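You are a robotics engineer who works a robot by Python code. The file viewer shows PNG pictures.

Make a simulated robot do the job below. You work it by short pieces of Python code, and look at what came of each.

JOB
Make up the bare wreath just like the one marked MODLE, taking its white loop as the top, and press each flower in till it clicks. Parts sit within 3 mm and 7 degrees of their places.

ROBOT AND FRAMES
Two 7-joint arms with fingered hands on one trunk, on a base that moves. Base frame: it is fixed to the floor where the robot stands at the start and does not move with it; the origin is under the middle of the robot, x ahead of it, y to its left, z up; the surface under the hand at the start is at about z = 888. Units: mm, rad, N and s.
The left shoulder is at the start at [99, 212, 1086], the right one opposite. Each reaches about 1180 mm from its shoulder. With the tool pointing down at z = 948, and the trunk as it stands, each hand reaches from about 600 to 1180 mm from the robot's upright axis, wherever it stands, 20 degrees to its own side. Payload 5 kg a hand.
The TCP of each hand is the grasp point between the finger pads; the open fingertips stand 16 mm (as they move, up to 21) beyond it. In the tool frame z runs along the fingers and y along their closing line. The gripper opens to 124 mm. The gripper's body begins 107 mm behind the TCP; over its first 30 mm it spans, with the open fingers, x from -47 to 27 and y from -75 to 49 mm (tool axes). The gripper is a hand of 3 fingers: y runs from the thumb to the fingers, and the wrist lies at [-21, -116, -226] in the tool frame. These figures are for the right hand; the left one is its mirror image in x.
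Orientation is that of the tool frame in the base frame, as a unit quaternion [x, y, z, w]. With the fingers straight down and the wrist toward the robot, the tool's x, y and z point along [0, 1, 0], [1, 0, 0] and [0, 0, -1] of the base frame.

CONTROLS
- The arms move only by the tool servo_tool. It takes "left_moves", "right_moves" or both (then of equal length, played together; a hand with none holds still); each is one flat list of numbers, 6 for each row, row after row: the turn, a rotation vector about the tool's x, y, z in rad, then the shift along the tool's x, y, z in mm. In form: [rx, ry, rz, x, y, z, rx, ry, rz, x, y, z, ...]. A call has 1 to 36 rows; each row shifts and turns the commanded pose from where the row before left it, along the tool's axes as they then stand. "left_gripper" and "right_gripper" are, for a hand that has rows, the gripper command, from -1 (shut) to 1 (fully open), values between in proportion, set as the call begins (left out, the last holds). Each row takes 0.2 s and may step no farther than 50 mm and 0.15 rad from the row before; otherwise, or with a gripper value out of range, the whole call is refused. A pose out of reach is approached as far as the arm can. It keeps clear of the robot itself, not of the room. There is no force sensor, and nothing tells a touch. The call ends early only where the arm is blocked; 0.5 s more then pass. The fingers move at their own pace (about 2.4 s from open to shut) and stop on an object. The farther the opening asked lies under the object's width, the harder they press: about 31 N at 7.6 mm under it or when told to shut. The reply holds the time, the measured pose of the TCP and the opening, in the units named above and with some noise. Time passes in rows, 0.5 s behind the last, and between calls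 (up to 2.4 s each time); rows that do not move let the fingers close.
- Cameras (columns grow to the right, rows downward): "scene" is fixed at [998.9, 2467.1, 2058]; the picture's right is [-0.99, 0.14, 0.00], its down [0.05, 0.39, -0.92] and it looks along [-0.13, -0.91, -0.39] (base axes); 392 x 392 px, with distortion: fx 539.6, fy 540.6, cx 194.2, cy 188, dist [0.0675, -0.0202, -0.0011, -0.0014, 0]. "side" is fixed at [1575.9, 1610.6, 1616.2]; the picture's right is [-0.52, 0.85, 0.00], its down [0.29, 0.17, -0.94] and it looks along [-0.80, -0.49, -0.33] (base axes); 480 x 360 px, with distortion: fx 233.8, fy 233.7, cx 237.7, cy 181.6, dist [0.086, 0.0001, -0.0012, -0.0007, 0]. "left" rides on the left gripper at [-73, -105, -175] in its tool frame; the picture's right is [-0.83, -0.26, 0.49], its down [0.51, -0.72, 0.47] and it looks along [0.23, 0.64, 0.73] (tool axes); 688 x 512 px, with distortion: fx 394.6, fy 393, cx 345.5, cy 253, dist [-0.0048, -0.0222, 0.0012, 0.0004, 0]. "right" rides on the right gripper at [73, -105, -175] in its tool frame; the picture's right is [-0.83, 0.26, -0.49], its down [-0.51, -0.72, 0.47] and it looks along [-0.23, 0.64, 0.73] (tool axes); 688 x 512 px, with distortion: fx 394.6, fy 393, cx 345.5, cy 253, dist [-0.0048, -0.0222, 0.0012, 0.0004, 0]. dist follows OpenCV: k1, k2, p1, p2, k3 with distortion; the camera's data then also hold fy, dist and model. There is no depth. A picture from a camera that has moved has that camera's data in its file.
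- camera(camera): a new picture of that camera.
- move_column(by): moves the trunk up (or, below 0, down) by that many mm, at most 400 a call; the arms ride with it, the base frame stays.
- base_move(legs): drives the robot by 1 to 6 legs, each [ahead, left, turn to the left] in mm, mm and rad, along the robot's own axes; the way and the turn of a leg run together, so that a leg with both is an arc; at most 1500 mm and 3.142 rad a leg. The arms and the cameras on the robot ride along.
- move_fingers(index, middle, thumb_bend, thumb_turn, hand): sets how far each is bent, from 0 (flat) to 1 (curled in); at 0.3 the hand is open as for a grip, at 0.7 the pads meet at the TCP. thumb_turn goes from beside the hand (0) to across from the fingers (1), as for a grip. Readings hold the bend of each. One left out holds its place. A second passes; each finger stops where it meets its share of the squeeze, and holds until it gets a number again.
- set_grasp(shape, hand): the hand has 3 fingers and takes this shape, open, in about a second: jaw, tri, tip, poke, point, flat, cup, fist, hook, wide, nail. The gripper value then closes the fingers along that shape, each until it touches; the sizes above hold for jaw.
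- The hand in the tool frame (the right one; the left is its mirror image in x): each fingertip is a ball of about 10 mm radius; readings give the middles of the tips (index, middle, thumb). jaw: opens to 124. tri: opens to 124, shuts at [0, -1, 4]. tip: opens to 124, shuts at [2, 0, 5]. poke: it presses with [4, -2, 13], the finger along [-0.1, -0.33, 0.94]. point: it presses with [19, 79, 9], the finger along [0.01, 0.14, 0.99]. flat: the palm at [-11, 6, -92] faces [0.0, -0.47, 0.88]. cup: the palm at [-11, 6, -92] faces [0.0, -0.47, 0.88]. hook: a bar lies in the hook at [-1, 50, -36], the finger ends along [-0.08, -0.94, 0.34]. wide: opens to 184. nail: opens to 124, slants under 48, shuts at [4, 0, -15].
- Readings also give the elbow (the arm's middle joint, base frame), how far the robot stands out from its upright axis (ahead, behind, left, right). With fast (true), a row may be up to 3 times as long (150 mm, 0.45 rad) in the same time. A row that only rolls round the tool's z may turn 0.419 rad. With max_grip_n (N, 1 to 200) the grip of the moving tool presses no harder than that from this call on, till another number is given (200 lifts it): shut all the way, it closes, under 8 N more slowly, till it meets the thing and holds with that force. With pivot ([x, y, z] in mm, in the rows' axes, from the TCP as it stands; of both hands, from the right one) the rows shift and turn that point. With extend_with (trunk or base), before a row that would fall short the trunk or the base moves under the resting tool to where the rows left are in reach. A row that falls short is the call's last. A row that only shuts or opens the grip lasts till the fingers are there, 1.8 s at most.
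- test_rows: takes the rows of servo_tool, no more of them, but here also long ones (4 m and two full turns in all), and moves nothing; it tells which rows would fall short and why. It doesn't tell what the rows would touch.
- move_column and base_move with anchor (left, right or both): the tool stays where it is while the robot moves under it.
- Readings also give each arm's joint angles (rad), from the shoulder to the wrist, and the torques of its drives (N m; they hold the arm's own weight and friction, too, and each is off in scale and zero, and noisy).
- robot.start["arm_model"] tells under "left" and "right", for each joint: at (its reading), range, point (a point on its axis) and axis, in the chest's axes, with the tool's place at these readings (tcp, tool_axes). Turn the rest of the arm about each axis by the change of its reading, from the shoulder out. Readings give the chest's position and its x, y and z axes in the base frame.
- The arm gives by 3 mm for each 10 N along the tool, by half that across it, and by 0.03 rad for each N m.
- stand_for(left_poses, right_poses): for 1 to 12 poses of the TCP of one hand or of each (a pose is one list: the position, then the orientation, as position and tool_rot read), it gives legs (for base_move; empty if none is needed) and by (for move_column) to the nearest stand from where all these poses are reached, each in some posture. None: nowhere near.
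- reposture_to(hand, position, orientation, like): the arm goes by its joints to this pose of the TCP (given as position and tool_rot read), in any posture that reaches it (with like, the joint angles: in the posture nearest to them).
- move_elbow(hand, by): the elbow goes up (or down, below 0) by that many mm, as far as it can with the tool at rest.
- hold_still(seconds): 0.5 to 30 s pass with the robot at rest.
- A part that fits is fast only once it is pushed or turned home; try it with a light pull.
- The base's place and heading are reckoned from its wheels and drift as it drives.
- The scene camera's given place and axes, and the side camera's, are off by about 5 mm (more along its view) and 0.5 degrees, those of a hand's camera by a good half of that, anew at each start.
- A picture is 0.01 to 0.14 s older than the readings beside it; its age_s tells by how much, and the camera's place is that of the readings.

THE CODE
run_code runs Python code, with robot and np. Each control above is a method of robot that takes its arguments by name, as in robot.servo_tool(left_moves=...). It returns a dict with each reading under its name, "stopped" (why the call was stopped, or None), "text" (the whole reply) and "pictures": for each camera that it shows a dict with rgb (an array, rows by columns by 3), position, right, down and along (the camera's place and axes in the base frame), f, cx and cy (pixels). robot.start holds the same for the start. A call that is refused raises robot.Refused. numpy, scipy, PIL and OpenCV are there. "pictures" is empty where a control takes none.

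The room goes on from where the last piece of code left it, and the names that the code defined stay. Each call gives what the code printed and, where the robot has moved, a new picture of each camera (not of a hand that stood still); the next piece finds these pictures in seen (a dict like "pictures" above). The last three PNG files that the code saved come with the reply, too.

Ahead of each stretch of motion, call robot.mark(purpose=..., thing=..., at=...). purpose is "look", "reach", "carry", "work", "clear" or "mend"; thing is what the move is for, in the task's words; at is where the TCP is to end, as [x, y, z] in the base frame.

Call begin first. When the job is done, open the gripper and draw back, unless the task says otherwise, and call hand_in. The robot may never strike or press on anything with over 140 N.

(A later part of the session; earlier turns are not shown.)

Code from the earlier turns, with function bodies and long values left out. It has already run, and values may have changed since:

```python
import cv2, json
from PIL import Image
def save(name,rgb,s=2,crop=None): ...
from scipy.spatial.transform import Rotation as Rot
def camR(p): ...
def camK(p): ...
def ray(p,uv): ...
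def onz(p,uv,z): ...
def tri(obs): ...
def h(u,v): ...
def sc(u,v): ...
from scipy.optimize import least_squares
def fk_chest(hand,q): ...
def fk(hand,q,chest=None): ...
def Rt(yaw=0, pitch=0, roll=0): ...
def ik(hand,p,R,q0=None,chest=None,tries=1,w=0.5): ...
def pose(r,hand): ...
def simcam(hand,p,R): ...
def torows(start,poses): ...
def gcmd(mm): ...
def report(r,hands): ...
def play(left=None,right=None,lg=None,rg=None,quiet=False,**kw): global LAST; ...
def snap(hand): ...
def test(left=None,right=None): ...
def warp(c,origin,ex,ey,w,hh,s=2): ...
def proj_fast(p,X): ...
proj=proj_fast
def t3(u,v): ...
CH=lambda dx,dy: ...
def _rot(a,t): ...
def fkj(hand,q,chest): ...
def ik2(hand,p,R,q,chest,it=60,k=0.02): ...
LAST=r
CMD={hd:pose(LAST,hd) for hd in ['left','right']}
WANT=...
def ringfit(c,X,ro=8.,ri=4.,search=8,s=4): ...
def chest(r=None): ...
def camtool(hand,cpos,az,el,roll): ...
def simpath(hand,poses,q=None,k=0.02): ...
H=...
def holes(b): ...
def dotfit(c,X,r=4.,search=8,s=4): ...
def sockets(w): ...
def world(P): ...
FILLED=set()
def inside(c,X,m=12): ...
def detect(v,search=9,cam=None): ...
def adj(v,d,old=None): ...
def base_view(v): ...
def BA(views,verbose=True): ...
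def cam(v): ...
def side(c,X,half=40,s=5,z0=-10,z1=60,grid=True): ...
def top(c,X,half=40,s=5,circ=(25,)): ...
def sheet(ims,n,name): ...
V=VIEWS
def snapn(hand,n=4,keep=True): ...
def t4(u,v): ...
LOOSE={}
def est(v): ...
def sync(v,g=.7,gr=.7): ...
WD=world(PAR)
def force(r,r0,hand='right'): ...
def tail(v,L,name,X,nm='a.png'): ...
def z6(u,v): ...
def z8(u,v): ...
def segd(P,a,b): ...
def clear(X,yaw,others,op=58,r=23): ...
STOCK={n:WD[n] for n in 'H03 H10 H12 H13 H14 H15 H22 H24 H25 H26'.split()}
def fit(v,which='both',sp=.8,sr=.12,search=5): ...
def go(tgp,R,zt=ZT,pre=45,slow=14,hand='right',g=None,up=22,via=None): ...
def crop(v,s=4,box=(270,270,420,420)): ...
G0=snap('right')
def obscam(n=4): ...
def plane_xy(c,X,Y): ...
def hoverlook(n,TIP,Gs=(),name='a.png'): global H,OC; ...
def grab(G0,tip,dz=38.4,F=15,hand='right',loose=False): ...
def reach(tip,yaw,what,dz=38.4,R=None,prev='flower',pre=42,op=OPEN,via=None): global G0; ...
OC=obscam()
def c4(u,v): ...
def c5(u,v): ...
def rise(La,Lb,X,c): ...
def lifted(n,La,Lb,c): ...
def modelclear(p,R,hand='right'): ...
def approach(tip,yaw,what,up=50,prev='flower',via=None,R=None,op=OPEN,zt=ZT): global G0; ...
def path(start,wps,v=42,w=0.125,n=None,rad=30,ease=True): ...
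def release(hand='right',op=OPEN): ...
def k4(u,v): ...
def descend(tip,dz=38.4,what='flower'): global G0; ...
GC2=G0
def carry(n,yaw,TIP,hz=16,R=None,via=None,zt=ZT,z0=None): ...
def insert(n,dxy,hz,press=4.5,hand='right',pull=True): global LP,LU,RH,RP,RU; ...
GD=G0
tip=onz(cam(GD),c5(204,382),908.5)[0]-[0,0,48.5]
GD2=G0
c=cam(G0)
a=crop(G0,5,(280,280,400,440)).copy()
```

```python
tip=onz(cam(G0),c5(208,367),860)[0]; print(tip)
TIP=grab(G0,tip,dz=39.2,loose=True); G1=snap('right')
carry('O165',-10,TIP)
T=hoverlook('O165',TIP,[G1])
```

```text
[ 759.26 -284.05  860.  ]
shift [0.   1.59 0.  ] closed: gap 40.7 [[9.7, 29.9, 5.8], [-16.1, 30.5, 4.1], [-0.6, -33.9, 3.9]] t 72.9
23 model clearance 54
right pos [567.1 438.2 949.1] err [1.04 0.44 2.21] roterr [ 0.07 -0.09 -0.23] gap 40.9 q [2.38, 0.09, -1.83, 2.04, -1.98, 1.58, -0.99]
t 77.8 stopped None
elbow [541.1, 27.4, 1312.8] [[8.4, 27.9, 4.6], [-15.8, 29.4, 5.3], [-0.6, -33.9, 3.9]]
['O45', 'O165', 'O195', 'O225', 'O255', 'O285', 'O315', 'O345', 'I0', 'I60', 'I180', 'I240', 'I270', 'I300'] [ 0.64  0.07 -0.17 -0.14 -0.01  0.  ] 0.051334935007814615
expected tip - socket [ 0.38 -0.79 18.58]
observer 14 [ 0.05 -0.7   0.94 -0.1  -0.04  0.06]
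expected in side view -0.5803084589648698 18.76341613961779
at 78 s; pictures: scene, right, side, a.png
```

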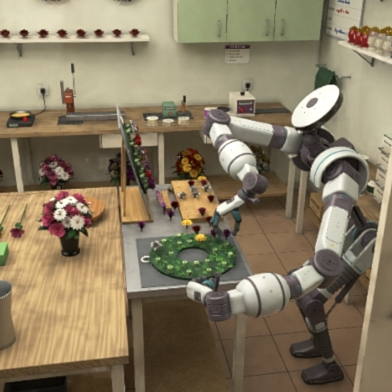

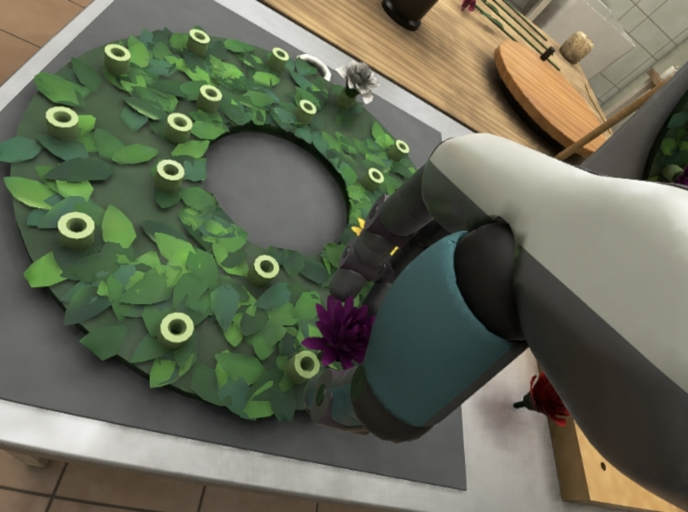

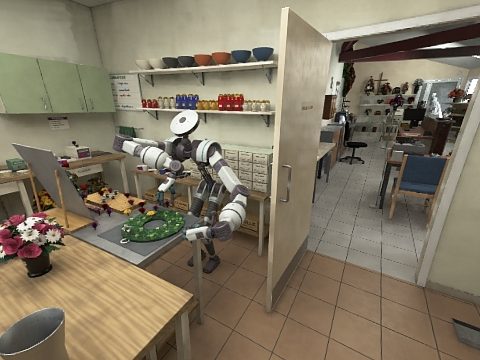

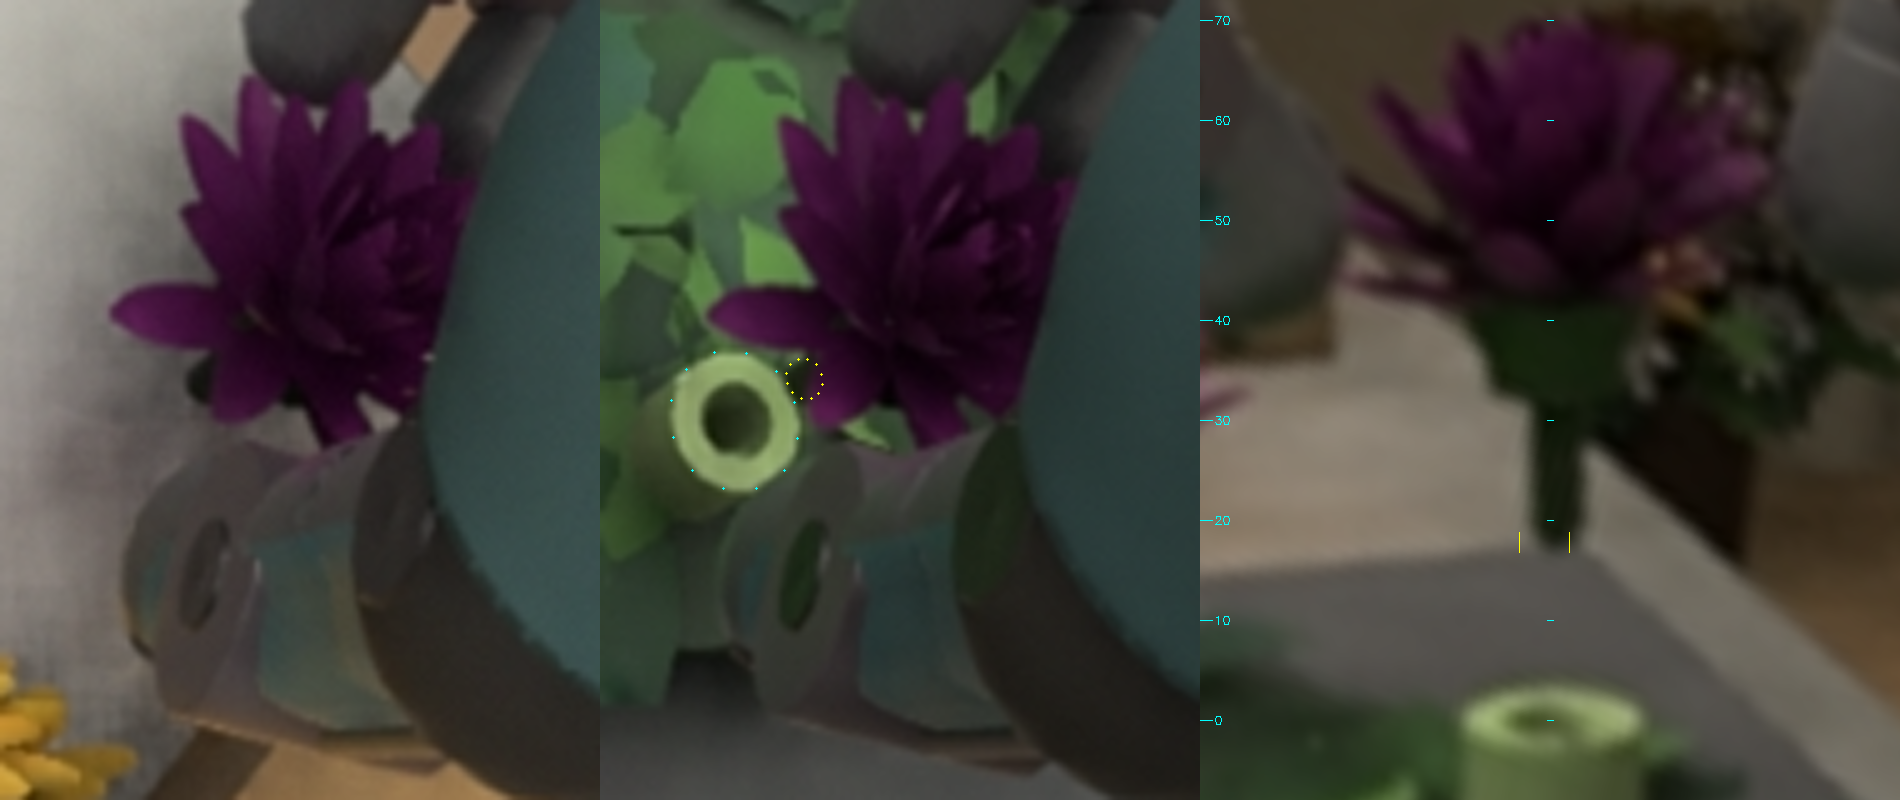

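```python
def aim(n,T,u,w,px=None,sT=1.0):
    def f(X):
        r=list((X-T)/sT)+list((plane_xy(OC,WD[n],X)-[u,w])/[.3,.45])
        if px is not None: r+=list((proj(cam(H),X)[0]-c5(*px))/.7)
        return r
    X=least_squares(f,T).x-WD[n]; print('tip - socket',X); return -X[:2],X[2]
ok=insert('O165',*aim('O165',T,0.6,17.8,(207,384))); STOCK.pop('purpleD')
# lying yellow: centre knob, peg end, holder corners
def y5(u,v): return (130+(u-600+.5)/5-.5,352+(v+.5)/5-.5)
for nm,a,b in [('knob',(1057,452),(1202,383)),('peg end',(1081,745),(1224,735)),('holder',(736,638),(829,602))]:
    print(nm,tri([(cam(GD),y5(*a)),(cam(GD2),y5(*b))]))
for v,a,b,c_,d_ in [(GD,(1057,452),(1081,745),(736,638),(1290,610)),(GD2,(1202,383),(1224,735),(829,602),(1470,575))]:
    print('knob',[onz(cam(v),y5(*a),z)[0] for z in (882,886)],'peg',onz(cam(v),y5(*b),862.5),'holder',onz(cam(v),y5(*c_),888),'board edge',onz(cam(v),y5(*d_),888))
sheet([top(cam(v),np.array([757,-215,z]),half=55,s=6,circ=()) for v,z in ((GD,880),(GD2,880))],2,'a.png')
```

```text
tip - socket [-0.55 -1.03 17.99]
press: moved [ -0.05  -1.93 -33.2 ] seat at -32.98725479282018 give 4.3 F [-0.53  4.45 -6.93] None
pull: rose 2.0 lag 1.1 F [0.68 2.69 2.93]
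rise: flower nan wreath [1.34  nan 1.46 1.29 1.22] background [0.32 0.84 3.78 1.03 0.45]
ok False
knob (array([ 759.44, -220.76,  869.42]), [array([0.16, 0.46]), array([-0.2 , -0.53])])
peg end (array([ 730.78, -207.11,  849.76]), [array([-0.05,  0.98]), array([ 0.02, -1.14])])
holder (array([ 768.24, -186.98,  857.24]), [array([0.13, 0.59]), array([-0.17, -0.7 ])])
knob [array([ 760.91, -217.75,  882.  ]), array([ 761.3 , -216.76,  886.  ])] peg [[ 733.62 -205.17  862.5 ]] holder [[ 770.35 -183.79  888.  ]] board edge [[ 731.43 -224.08  888.  ]]
knob [array([ 760.71, -216.7 ,  882.  ]), array([ 761.19, -215.44,  886.  ])] peg [[ 733.45 -203.89  862.5 ]] holder [[ 770.23 -182.48  888.  ]] board edge [[ 731.76 -222.03  888.  ]]
at 81 s; pictures: scene, right, side, b.png, a.png
```

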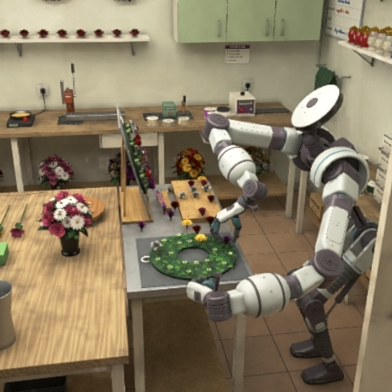

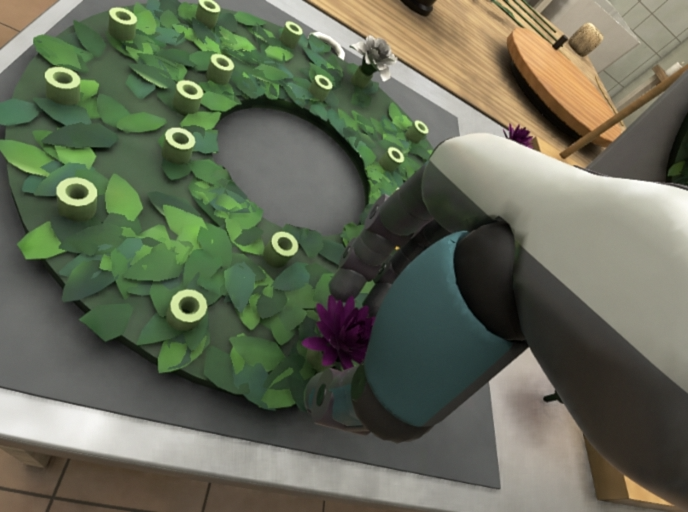

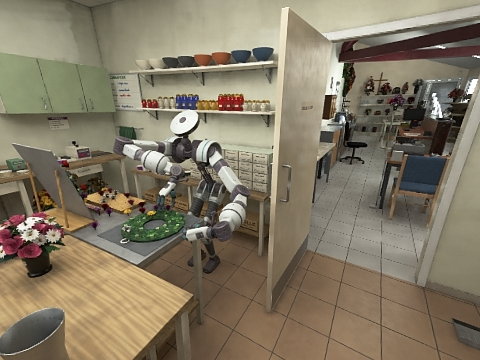

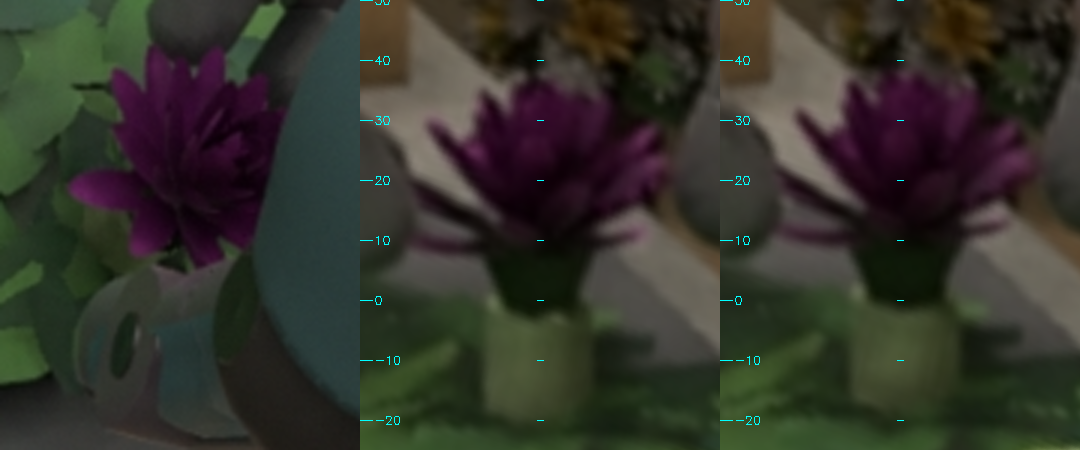

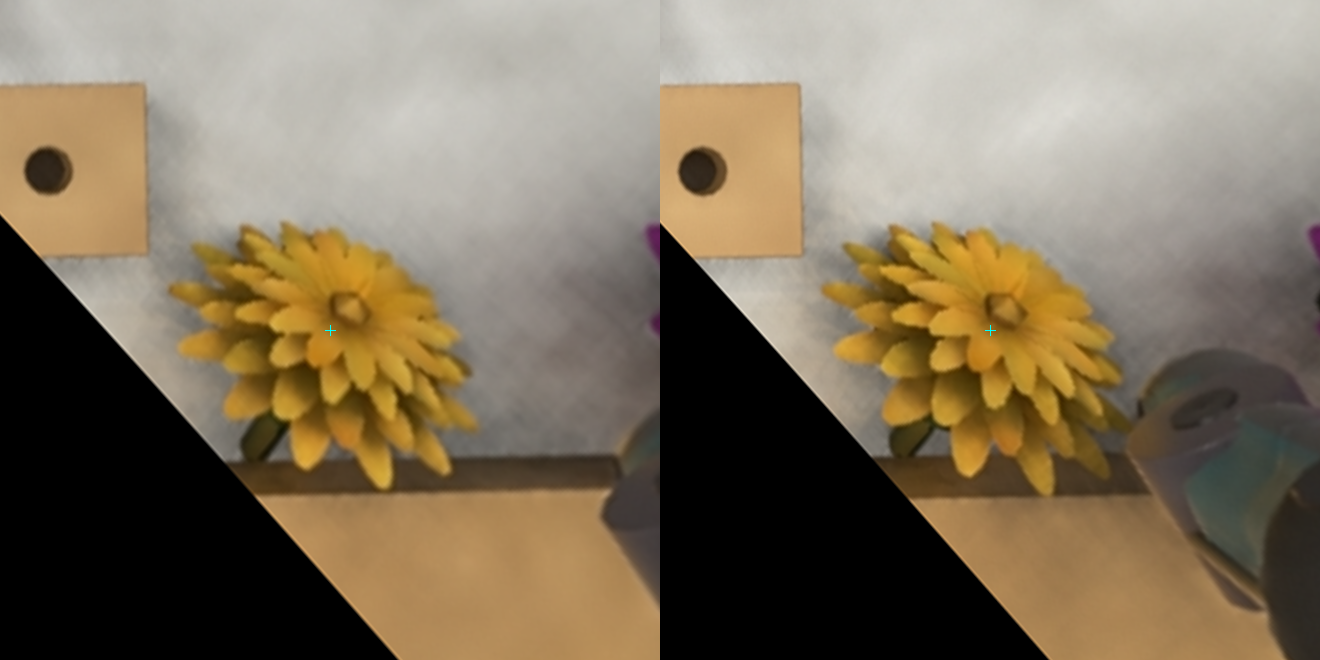

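```python
FILLED.add('O165')
YT=np.array([733.0,-204.3,862.]); YA=np.array([28,-11.8,23.]); YA/=np.linalg.norm(YA)
YS=np.cross([0,0,1],YA); YS/=np.linalg.norm(YS); YE=np.cross(YA,YS)
def fl(P): r=P-YT; return np.array([r@YA,np.hypot(r@YS,r@YE),np.degrees(np.arctan2(r@YE,r@YS))%360])
def cyl(P,top=42):
    hh,rr,_=fl(P); return np.hypot(max(27-hh,hh-top,0),max(rr-23,0))-10
def boxd(P,lo,hi): return np.linalg.norm(np.maximum(np.maximum(np.array(lo)-P,P-np.array(hi)),0))
def obst(P,r=10): return [boxd(P,[769.8,-183,860],[798,35,888])-r,boxd(P,[500,-315,860],[731.6,170,888])-r,P[2]-860-r]
tips=lambda g:{'thumb':np.array([0,-(g/2+11),3.4]),'middle':np.array([-15.9,g/2+10,5.3]),'index':np.array([8.6,g/2+9.3,5.3])}
RY=Rt(-81,-12.5); PY=np.array([757.5,-183.5,892])-RY@np.array([0,-32.3,3.4])
print(PY,'model',modelclear(PY,RY))
for g in (42.5,56):
    for k,t in tips(g).items():
        P=PY+RY@t; print(g,k,P,'h,r,theta',fl(P),'gap %.1f'%cyl(P),np.round(obst(P),1),'descent %.1f'%min(cyl(P+[0,0,z],50) for z in range(0,50,2)))
a=RY.T@YA; print('axis in tool',a,'tip in tool',RY.T@(YT-PY))
def upright(a,yaw):
    """hand orientation that puts tool-frame axis a straight up, with the closing line heading at yaw"""
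    e1=np.array([0,1.,0])-a*a[1]; e1/=np.linalg.norm(e1); A=np.stack([e1,np.cross(a,e1),a],1)
    return Rot.from_euler('z',yaw,degrees=True).as_matrix()@A.T
tt=RY.T@(YT-PY)
for yw in (-45,-30,-15,0,15):
    R=upright(a,yw); p=WD['I240']+[0,0,-15]-R@tt; e,q,el=ik2('right',p,R,LAST['right_joint angles'],chest(),it=100)
    print(yw,round(e,1),q,el.round(),'wrist',(p+R@[-21,-116,-226]).round())
```

```text
[ 762.55 -215.37  888.33] model 15.57849391363397
42.5 thumb [ 757.51 -183.55  891.99] h,r,theta [29.68 32.4  27.87] gap -0.6 [ 2.9 16.2 22. ] descent -0.6
42.5 middle [ 751.44 -246.86  876.39] h,r,theta [ 35.41  33.23 195.28] gap 0.2 [56.4  9.8  6.4] descent -0.9
42.5 index [ 775.53 -242.35  876.54] h,r,theta [ 51.81  28.   228.51] gap 1.0 [49.4 33.9  6.5] descent -5.1
56 thumb [ 756.48 -177.04  893.45] h,r,theta [27.79 38.87 28.27] gap 5.9 [ 4.4 15.5 23.5] descent 5.9
56 middle [ 752.47 -253.37  874.93] h,r,theta [ 37.3   39.53 197.7 ] gap 6.5 [62.5 10.9  4.9] descent 4.7
56 index [ 776.56 -248.86  875.08] h,r,theta [ 53.7   34.22 225.11] gap 6.2 [55.9 35.   5.1] descent 0.9
axis in tool [ 0.68  0.28 -0.68] tip in tool [-27.45  -9.49  29.07]
-45 0.0 [ 2.29 -0.24 -2.08  1.76 -2.45  1.73 -0.03] [ 534.  183. 1260.] wrist [ 437.  546. 1025.]
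-30 0.0 [ 2.31 -0.13 -2.1   1.88 -2.65  1.54 -0.12] [ 547.  129. 1269.] wrist [ 449.  486. 1025.]
-15 0.0 [ 2.29  0.01 -2.11  1.94 -2.86  1.3  -0.24] [ 556.   65. 1261.] wrist [ 476.  431. 1025.]
0 46.6 [ 2.05  0.23 -1.88  1.94 -2.86  1.03 -0.64] [ 554.  -37. 1154.] wrist [ 516.  385. 1025.]
15 0.0 [ 1.47  0.29 -1.24  1.88 -2.77  0.81 -1.65] [466. -68. 925.] wrist [ 567.  351. 1025.]
at 81 s; pictures: none, as the robot has not moved
```

```python
tg=PY+[0,0,42]; ps=go(tg,RY,pre=0,via=[(np.array([725,-150,990.]),Rt(-70,-9))]); tx=test(right=ps); mc=min(modelclear(*x) for x in ps); print(len(ps),mc,tx)
assert tx.startswith('every') and mc>8
robot.mark(purpose='clear',thing='purple flower',at=(CMD['right'][0]+[0,0,40]).tolist())
r=release(op=56)
robot.mark(purpose='reach',thing='yellow flower lying on the table',at=tg.tolist())
r=play(right=ps); print(r['right_elbow'],r['right_fingertips'],r['right_bend'])
GY=snapn('right',3); print(list(fit(GY)),GY.get('d'))
def marks(v,pts,box,s=5):
    a=crop(v,s,box).copy()
    for X in pts:
        q=(proj(cam(v),X)[0]-box[:2]+.5)*s-.5; cv2.drawMarker(a,(int(round(q[0])),int(round(q[1]))),(0,255,255),cv2.MARKER_CROSS,12,1)
    return a
HC=np.array([[770.3,-183,888],[798,-182.5,888]])
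Image.fromarray(marks(GY,[YT,YT+38.3*YA,*HC,[731.6,-223,888]],(200,260,440,460))).save('a.png')
```

```text
22 28.598493913633973 every row is in reach
right fingertips at the last pose, as now bent (base frame): [[774.0, -242.0, 920.0], [750.0, -246.0, 920.0], [757.0, -183.0, 934.0]]
right pos [ 760.7 -217.1  930.5] err [-1.85 -1.73  0.17] roterr [ 0.05  0.08 -0.22] gap 55.7 q [2.37, 1.04, -1.97, 1.65, -1.84, 1.57, -1.12]
t 86.6 stopped None
[347.3, -362.7, 1250.5] [[9.1, 37.7, 4.8], [-14.6, 37.2, 4.6], [-0.2, -38.6, 3.6]] [0.52, 0.52, 0.52, 1.0]
[] None
at 87 s; pictures: scene, right, side, a.png
```

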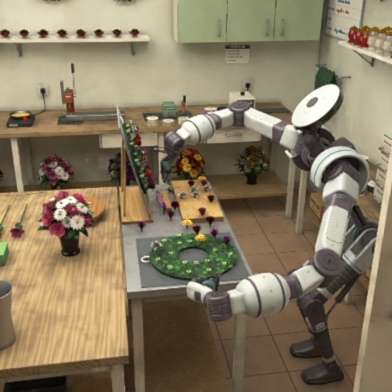

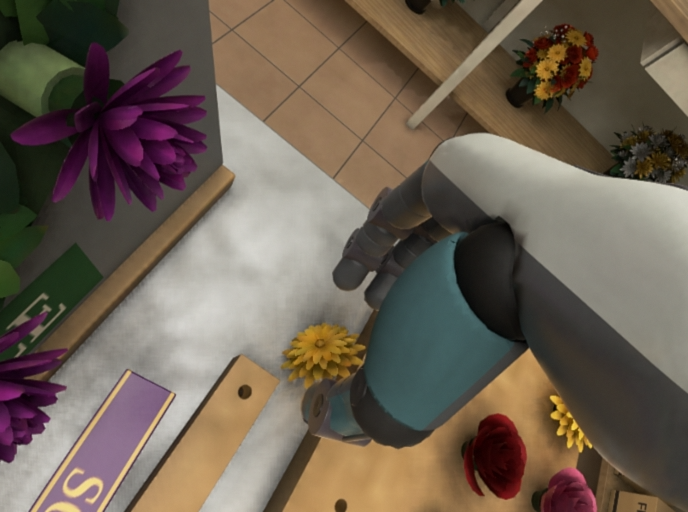

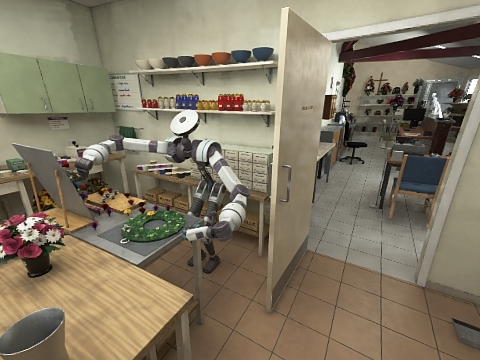

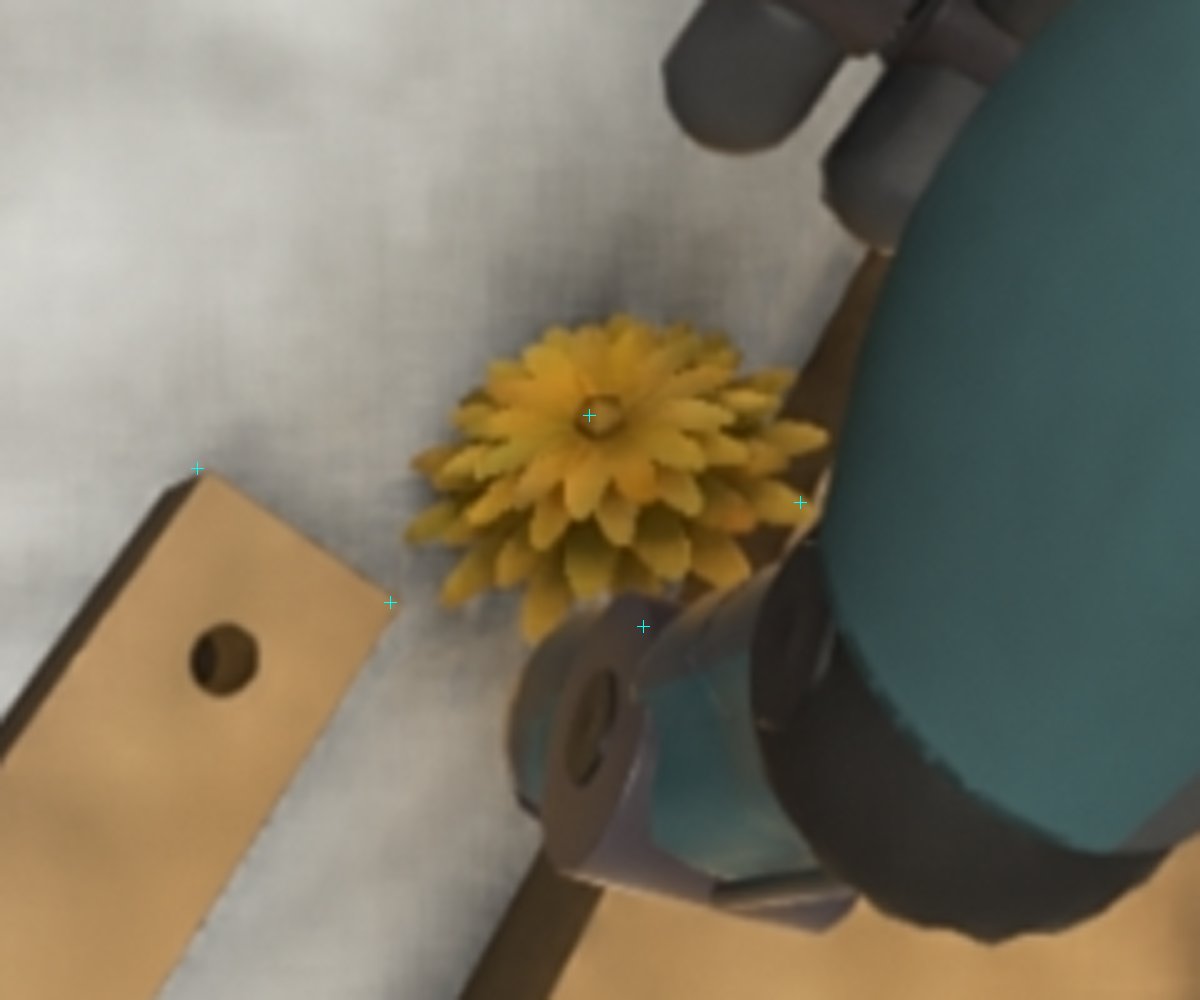

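```python
def fitpts(v,X,U,sp=1.2,sr=.12):
    v.pop('fit',None); b=cam(v); X=np.array(X);U=np.array(U)
    s=least_squares(lambda d:np.r_[((proj(adj(b,d),X)-U)/.4).ravel(),d/[sp,sp,sp,sr,sr,sr]],np.zeros(6)); v['fit']=adj(b,s.x); print('fit',s.x,np.abs(s.fun[:U.size]).max()*.4)
b5=lambda u,v:(200+(u+.5)/5-.5,260+(v+.5)/5-.5)
fitpts(GY,[YT+38.3*YA,*HC],[b5(600,417),b5(400,606),b5(206,470)])
sync(GY,1,.7); p0=CMD['right'][0]; print(p0)
ps=path(CMD['right'],[(np.r_[PY[:2],p0[2]-14],RY),(PY,RY)],v=11,rad=5)
robot.mark(purpose='reach',thing='yellow flower lying on the table',at=PY.tolist())
r=play(right=ps); print(r['right_fingertips'])
GY2=snapn('right',3)
Image.fromarray(marks(GY2,[YT,YT+38.3*YA,*HC,[731.6,-223,888]],(200,260,440,460))).save('a.png')
```

```text
fit [-1.05 -0.06  0.67  0.01 -0.05  0.  ] 0.26082144873356583
[ 762.15 -216.73  929.63]
right pos [ 762.4 -214.1  888.5] err [-0.15  1.27  0.17] roterr [ 0.05  0.08 -0.22] gap 55.7 q [2.33, 1.03, -2.0, 1.64, -1.86, 1.52, -1.09]
t 88.0 stopped None
[[9.1, 37.7, 4.8], [-14.6, 37.2, 4.6], [-0.2, -38.6, 3.6]]
at 88 s; pictures: scene, right, side, a.png
```

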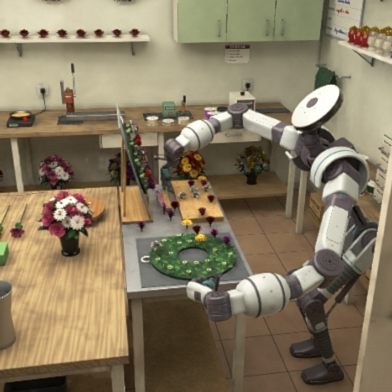

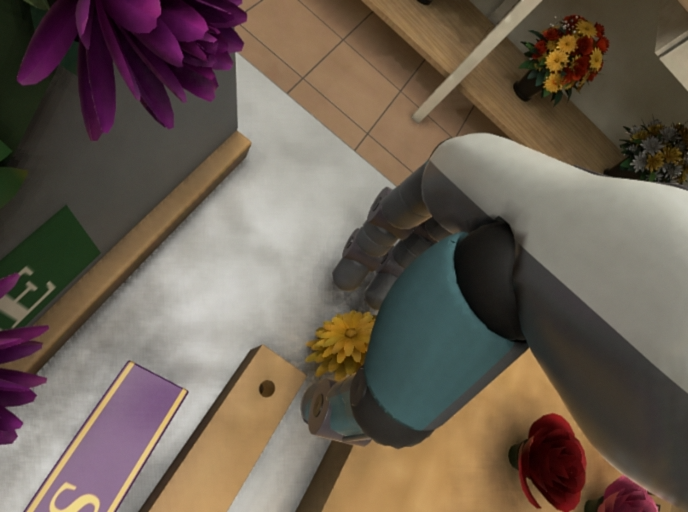

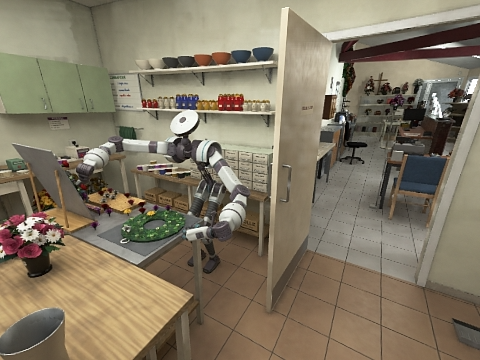

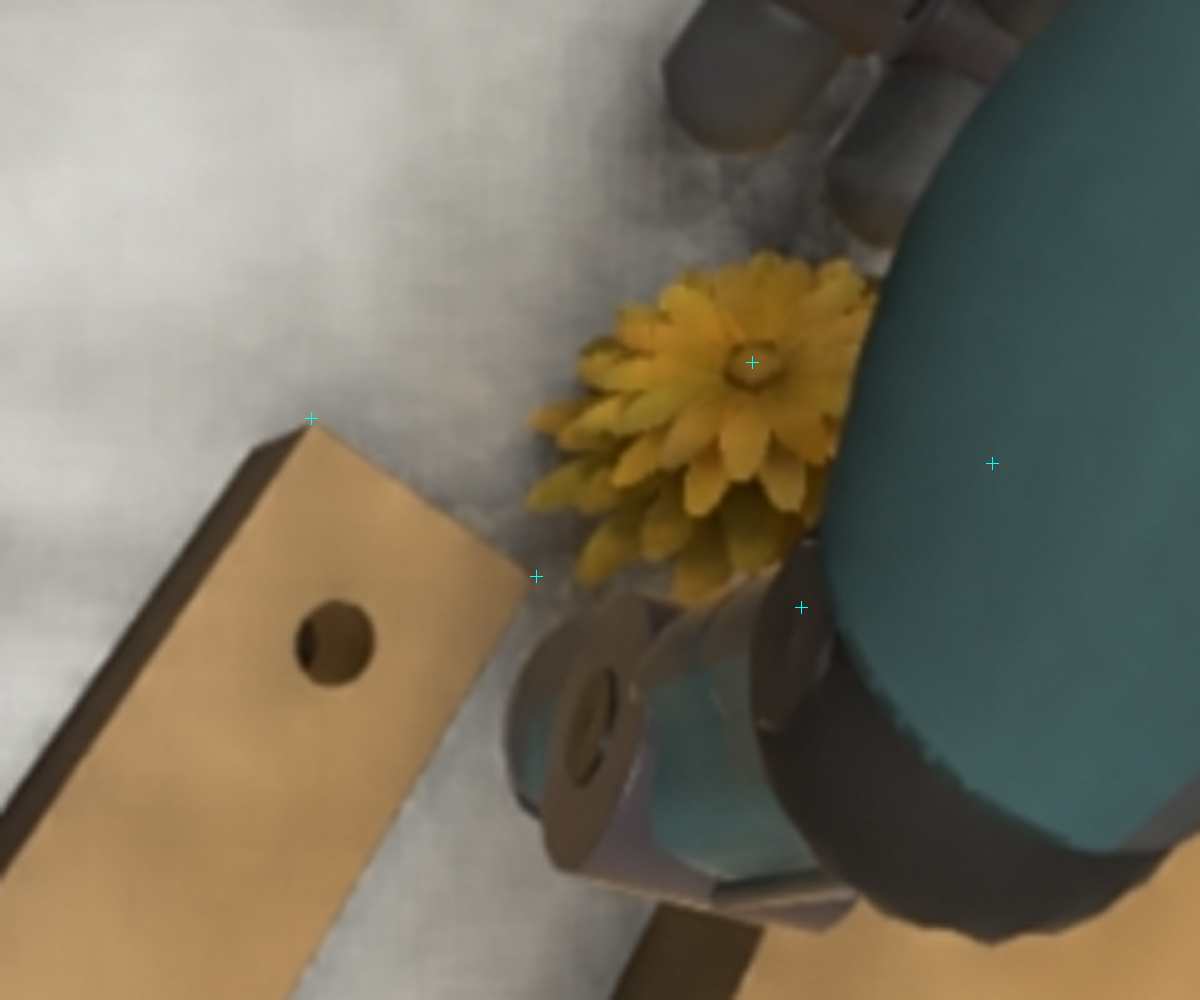

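```python
fitpts(GY2,[YT+38.3*YA,*HC],[b5(754,367),b5(534,580),b5(313,422)])
p,R=est(GY2); print(p,PY); TIPY=R.T@(YT-p); AY=R.T@YA; print(TIPY,AY)
r=robot.move_fingers(middle=0.7,thumb_bend=0.7,hand='right'); LAST=r; print(r['right_fingertips'],r['right_bend'],r['right_finger_gap'],r['time_s'])
GY3=snapn('right',3); GY3['fit']=dict(GY2['fit'],rgb=GY3['rgb'])
for t in r['right_fingertips']: print(fl(p+R@t))
Image.fromarray(marks(GY3,[YT,YT+38.3*YA,*HC],(200,260,440,460))).save('a.png')
```

```text
fit [-0.03 -0.37 -0.01  0.02 -0.02 -0.03] 0.448943915970176
[ 763.28 -214.36  888.86] [ 762.55 -215.37  888.33]
[-28.36  -8.39  29.41] [ 0.68  0.28 -0.68]
[[9.1, 37.7, 4.8], [-16.9, 37.6, 10.1], [-0.4, -25.2, 5.3]] [0.52, 0.5, 0.62, 1.0] 48.9 89.1
[ 54.94  33.4  226.13]
[ 33.67  38.54 201.97]
[30.71 26.51 24.14]
at 89 s; pictures: scene, right, side, a.png
```

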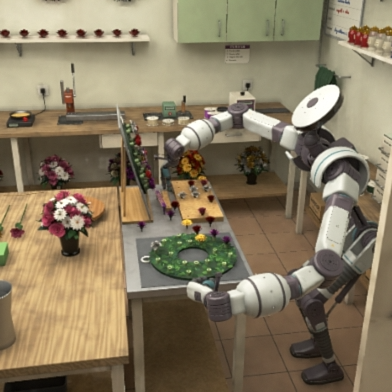

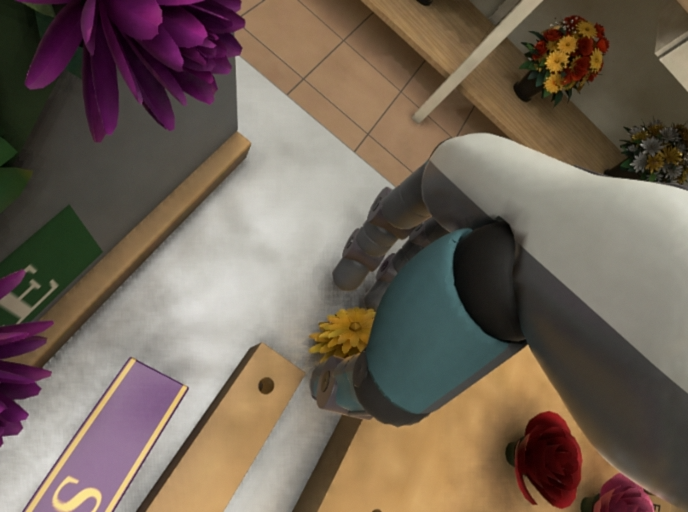

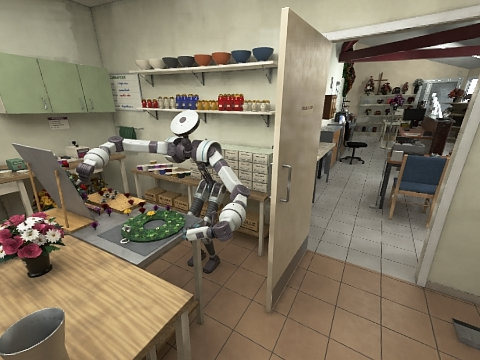

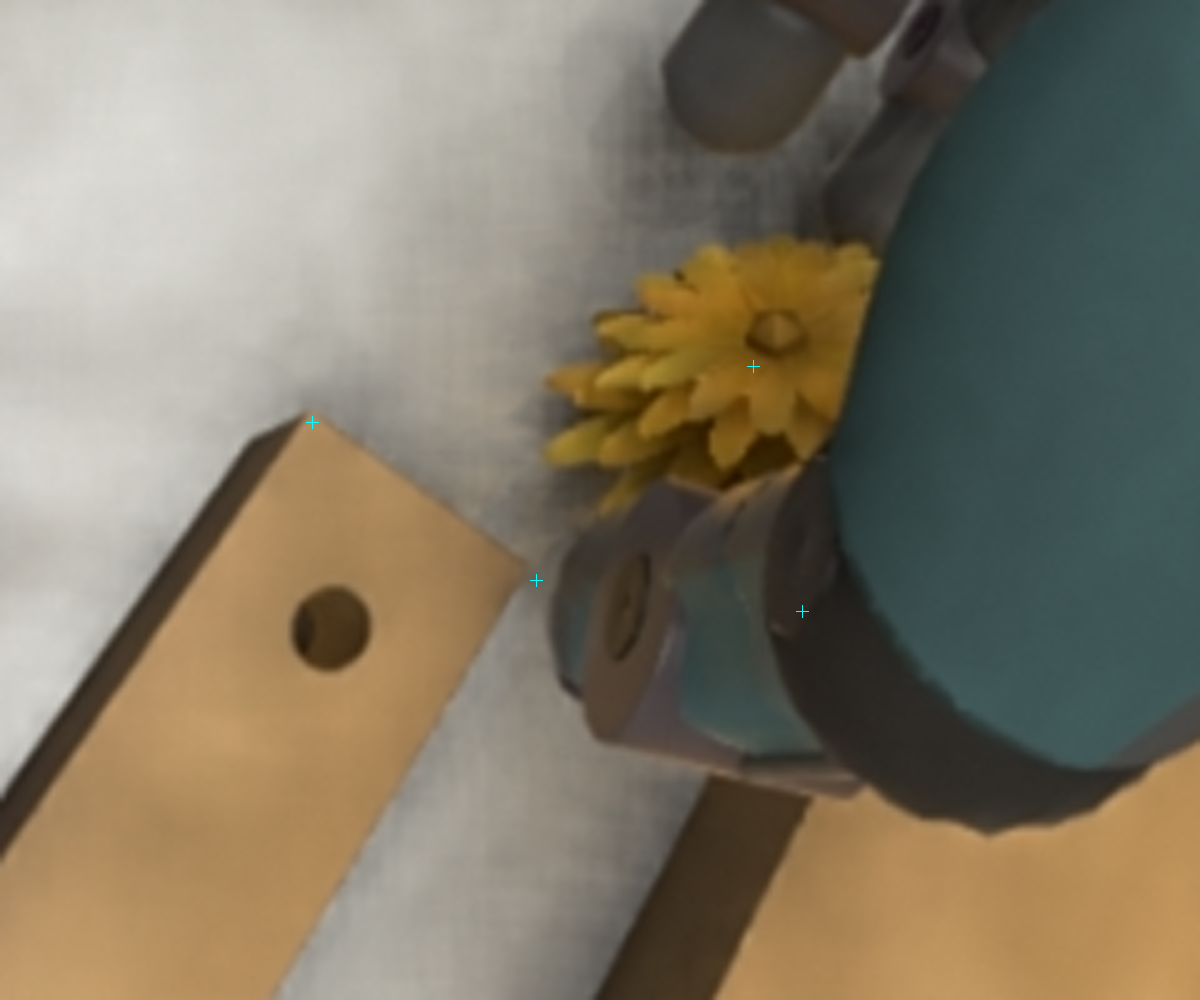

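```python
p0=CMD['right'][0].copy()
ps=[(p0+d,RY) for d in ([0,0,4],[.5,0,10],[1,0,18],[1,0,28],[0,0,40],[-2,0,52],[-4,0,60])]
robot.mark(purpose='carry',thing='yellow flower to its socket',at=(p0+[-4,0,60]).tolist())
r=play(right=ps); print(r['right_fingertips'],r['right_bend'])
GY4=snapn('right',3); L=snapn('left',6,False)
p,R=est(GY4)
sheet([crop(GY4,5,(280,260,420,420)),side(dict(OC,rgb=L['rgb']),p,half=60,s=6,z0=-60,z1=70)],2,'a.png')
```

```text
right pos [ 758.4 -214.   949.5] err [-0.15  1.37  1.17] roterr [-0.07  0.07 -0.22] gap 39.2 q [2.43, 1.04, -2.0, 1.66, -1.81, 1.59, -1.13]
t 90.9 stopped None
[[9.1, 37.7, 4.8], [-15.1, 39.2, 11.0], [-3.1, -15.8, 2.5]] [0.52, 0.48, 0.67, 1.0]
at 91 s; pictures: scene, right, side, a.png
```

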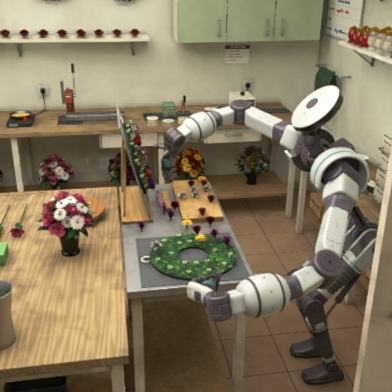

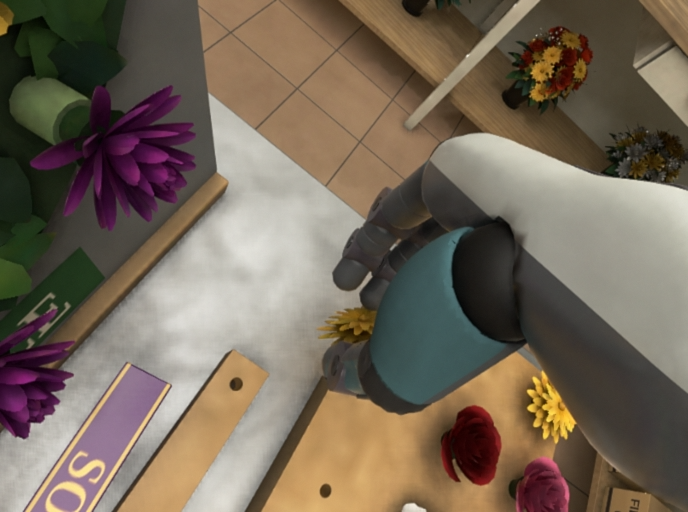

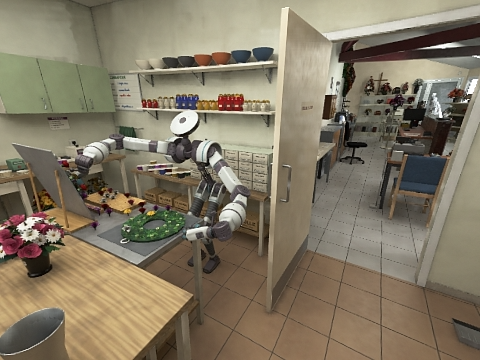

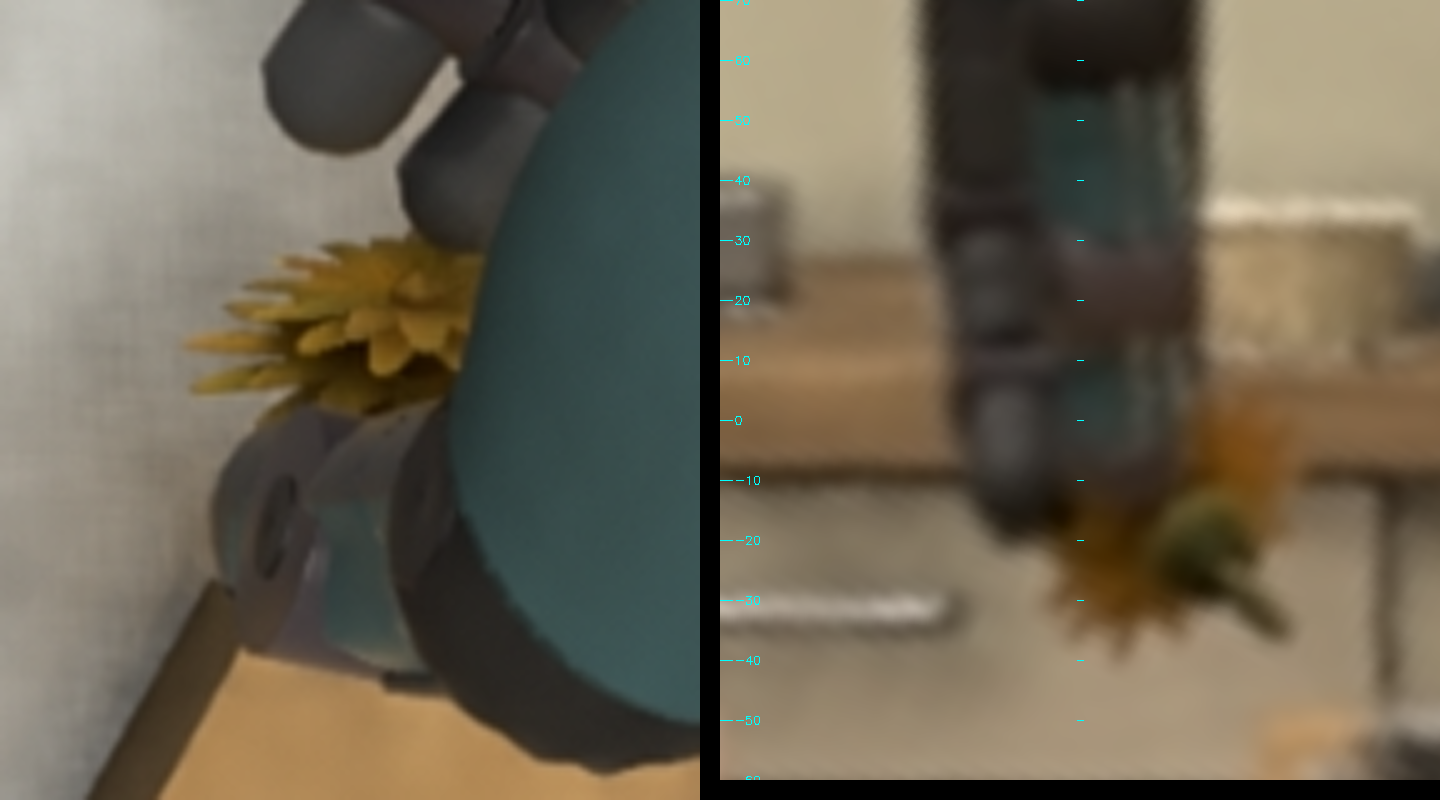

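```python
p,R=est(GY4); tp=np.array(LAST['right_fingertips'])@R.T+p; print(p,tp)
def sidepx(c,X,u,w):
    d=np.array(X-c['position']); d[2]=0; d/=np.linalg.norm(d); ex=np.array([d[1],-d[0],0]); return proj(c,X+u*ex+[0,0,w])[0]
print([plane_xy(OC,p,t) for t in tp])
kn=(280+(410+.5)/5-.5,260+(292+.5)/5-.5)
def f(x):
    T_=x[:3]; a=np.array([np.cos(x[3])*np.cos(x[4]),np.sin(x[3])*np.cos(x[4]),np.sin(x[4])])
    return np.r_[(proj(cam(GY4),T_+38.3*a)[0]-kn)/.8,(plane_xy(OC,p,T_)-[33,-35])/1,(plane_xy(OC,p,T_+17*a)-[22.5,-24])/1.5]
s=least_squares(f,np.r_[p+[-30,15,-30],-.8,.6]); x=s.x; a=np.array([np.cos(x[3])*np.cos(x[4]),np.sin(x[3])*np.cos(x[4]),np.sin(x[4])]); print(x[:3],np.degrees(x[3:]),s.fun)
for t in tp:
    r_=t-x[:3]; hh=r_@a; print('h %.1f r %.1f'%(hh,np.linalg.norm(r_-hh*a)))
def drawflower(c,T_,a,box,s=6):
    im=crop(c,s,box).copy(); e1=np.cross(a,[0,0,1]); e1/=np.linalg.norm(e1)+1e-9; e2=np.cross(a,e1); th=np.arange(40)*np.pi/20
    for hh,rr,col in [(29.5,27,(0,255,255)),(38,19,(255,0,255)),(0,2.5,(255,255,255)),(15,6,(255,255,255)),(38.3,3,(0,255,0))]:
        q=(proj(c,T_+hh*a+rr*(np.outer(np.cos(th),e1)+np.outer(np.sin(th),e2)))-box[:2]+.5)*s-.5
        for u in q: cv2.circle(im,(int(round(u[0])),int(round(u[1]))),1,col,-1)
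    return im
u=proj(OC,x[:3]+20*a)[0].astype(int)
sheet([drawflower(dict(cam(GY4),rgb=GY4['rgb']),x[:3],a,(300,270,400,370)),drawflower(dict(OC,rgb=L['rgb']),x[:3],a,(u[0]-20,u[1]-20,u[0]+20,u[1]+20),15),drawflower(dict(cam(GD2),rgb=GD2['rgb']),YT,YA,(180,392,320,512),5)],3,'a.png')
```

```text
[ 758.24 -213.95  949.44] [[ 772.69 -247.91  936.58]
 [ 748.79 -251.72  930.21]
 [ 752.74 -198.65  950.43]]
[array([-12.26,  -9.48]), array([ 11.07, -15.4 ]), array([ 4.75, -0.41])]
[ 725.05 -214.47  914.66] [-32.07  34.93] [ 0.08  0.04  0.21  0.07 -0.57 -0.2 ]
h 60.2 r 15.6
h 41.6 r 21.5
h 32.8 r 34.9
at 91 s; pictures: none, as the robot has not moved
```

View /workdir/runs/start0/a.png

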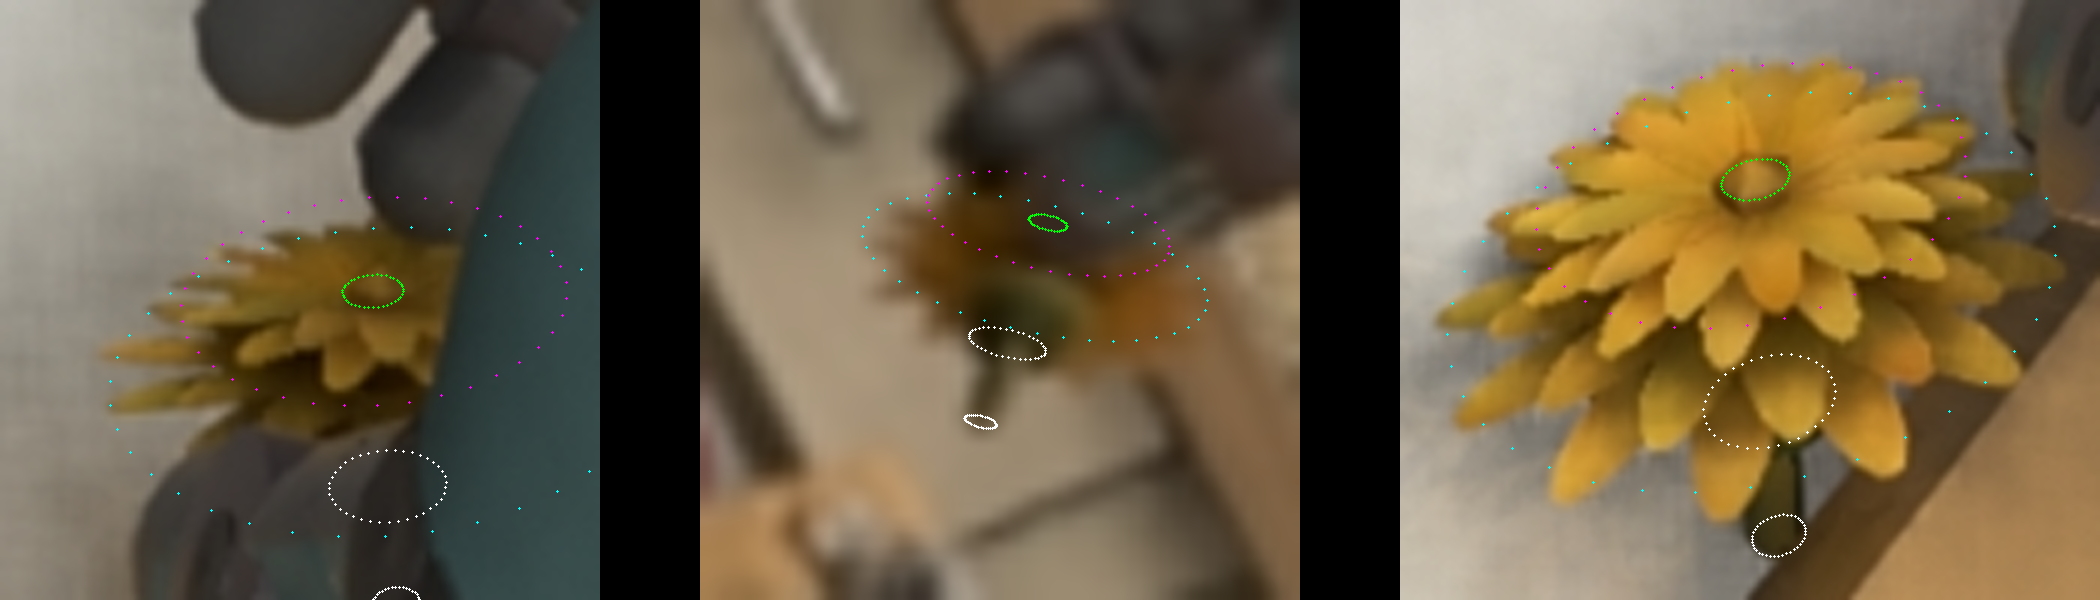

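```python
OC=obscam(8); L=OC
cG=dict(cam(GY4),rgb=GY4['rgb'])
def ringres(c,T_,a,hh,rr,px):
    d=ray(c,px)[0]; C=T_+hh*a; e1=np.cross(a,[0,0,1.]) if abs(a[2])<.95 else np.cross(a,[0,1.,0]); e1/=np.linalg.norm(e1); e2=np.cross(a,e1); th=np.arange(720)*np.pi/360
    Q=proj(c,C+rr*(np.outer(np.cos(th),e1)+np.outer(np.sin(th),e2))); dd=np.linalg.norm(Q-px,axis=1); i=dd.argmin(); c0_=proj(c,C)[0]
    return dd[i]*np.sign(np.linalg.norm(px-c0_)-np.linalg.norm(Q[i]-c0_))
g6=lambda u,v:np.array([300+(u+.5)/6-.5,270+(v+.5)/6-.5])
ub=u.copy(); o15=lambda x_,y_:np.array([ub[0]-20+(x_-700+.5)/15-.5,ub[1]-20+(y_+.5)/15-.5])
ax=lambda az,el:np.array([np.cos(az)*np.cos(el),np.sin(az)*np.cos(el),np.sin(el)])
def f(x):
    T_=x[:3]; a=ax(x[3],x[4])
    r=list((proj(cG,T_+38.3*a)[0]-g6(374,290))/.8)+list((proj(OC,T_)[0]-o15(982,420))/.6)+list((proj(OC,T_+15*a)[0]-o15(1010,335))/1.)
    r+=[ringres(cG,T_,a,38,19.3,g6(*q))/1.2 for q in [(150,312),(380,226),(240,250),(300,232)]]
    r+=[ringres(cG,T_,a,29.5,27,g6(*q))/1.2 for q in [(102,353),(110,406),(190,450)]]
    r+=[ringres(OC,T_,a,29.5,27,o15(*q))/.7 for q in [(872,292),(885,212),(1070,378),(1205,310)]]
    return np.array(r)
s=least_squares(f,np.r_[x[:3],-.9,.55],diff_step=1e-3,x_scale=[1,1,1,.03,.03]); x=s.x; a=ax(x[3],x[4]); print(x[:3],np.degrees(x[3:]),s.fun)
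for t in tp:
    r_=t-x[:3]; hh=r_@a; print('h %.1f r %.1f'%(hh,np.linalg.norm(r_-hh*a)),(r_-hh*a)/np.linalg.norm(r_-hh*a))
print('axis in tool',R.T@a,'tip in tool',R.T@(x[:3]-p))
sheet([drawflower(cG,x[:3],a,(300,270,400,370)),drawflower(OC,x[:3],a,(ub[0]-20,ub[1]-20,ub[0]+20,ub[1]+20),15)],2,'c.png')
```

```text
observer 13 [ 0.93  1.29  1.02  0.1  -0.11 -0.12]
[ 727.63 -207.55  917.66] [-44.64  27.23] [-1.68 -0.21  0.87 -0.14  0.07  0.95  3.49  0.67 -0.89  0.14 -0.06 -0.69 -1.13 -0.3  -0.04 -0.29 -0.3 ]
h 62.4 r 11.2 [ 0.5  -0.12 -0.86]
h 46.7 r 19.3 [-0.44 -0.78 -0.46]
h 25.3 r 33.8 [0.27 0.73 0.63]
axis in tool [ 0.53  0.6  -0.6 ] tip in tool [-29.26  -3.85  33.43]
at 91 s; pictures: c.png
```

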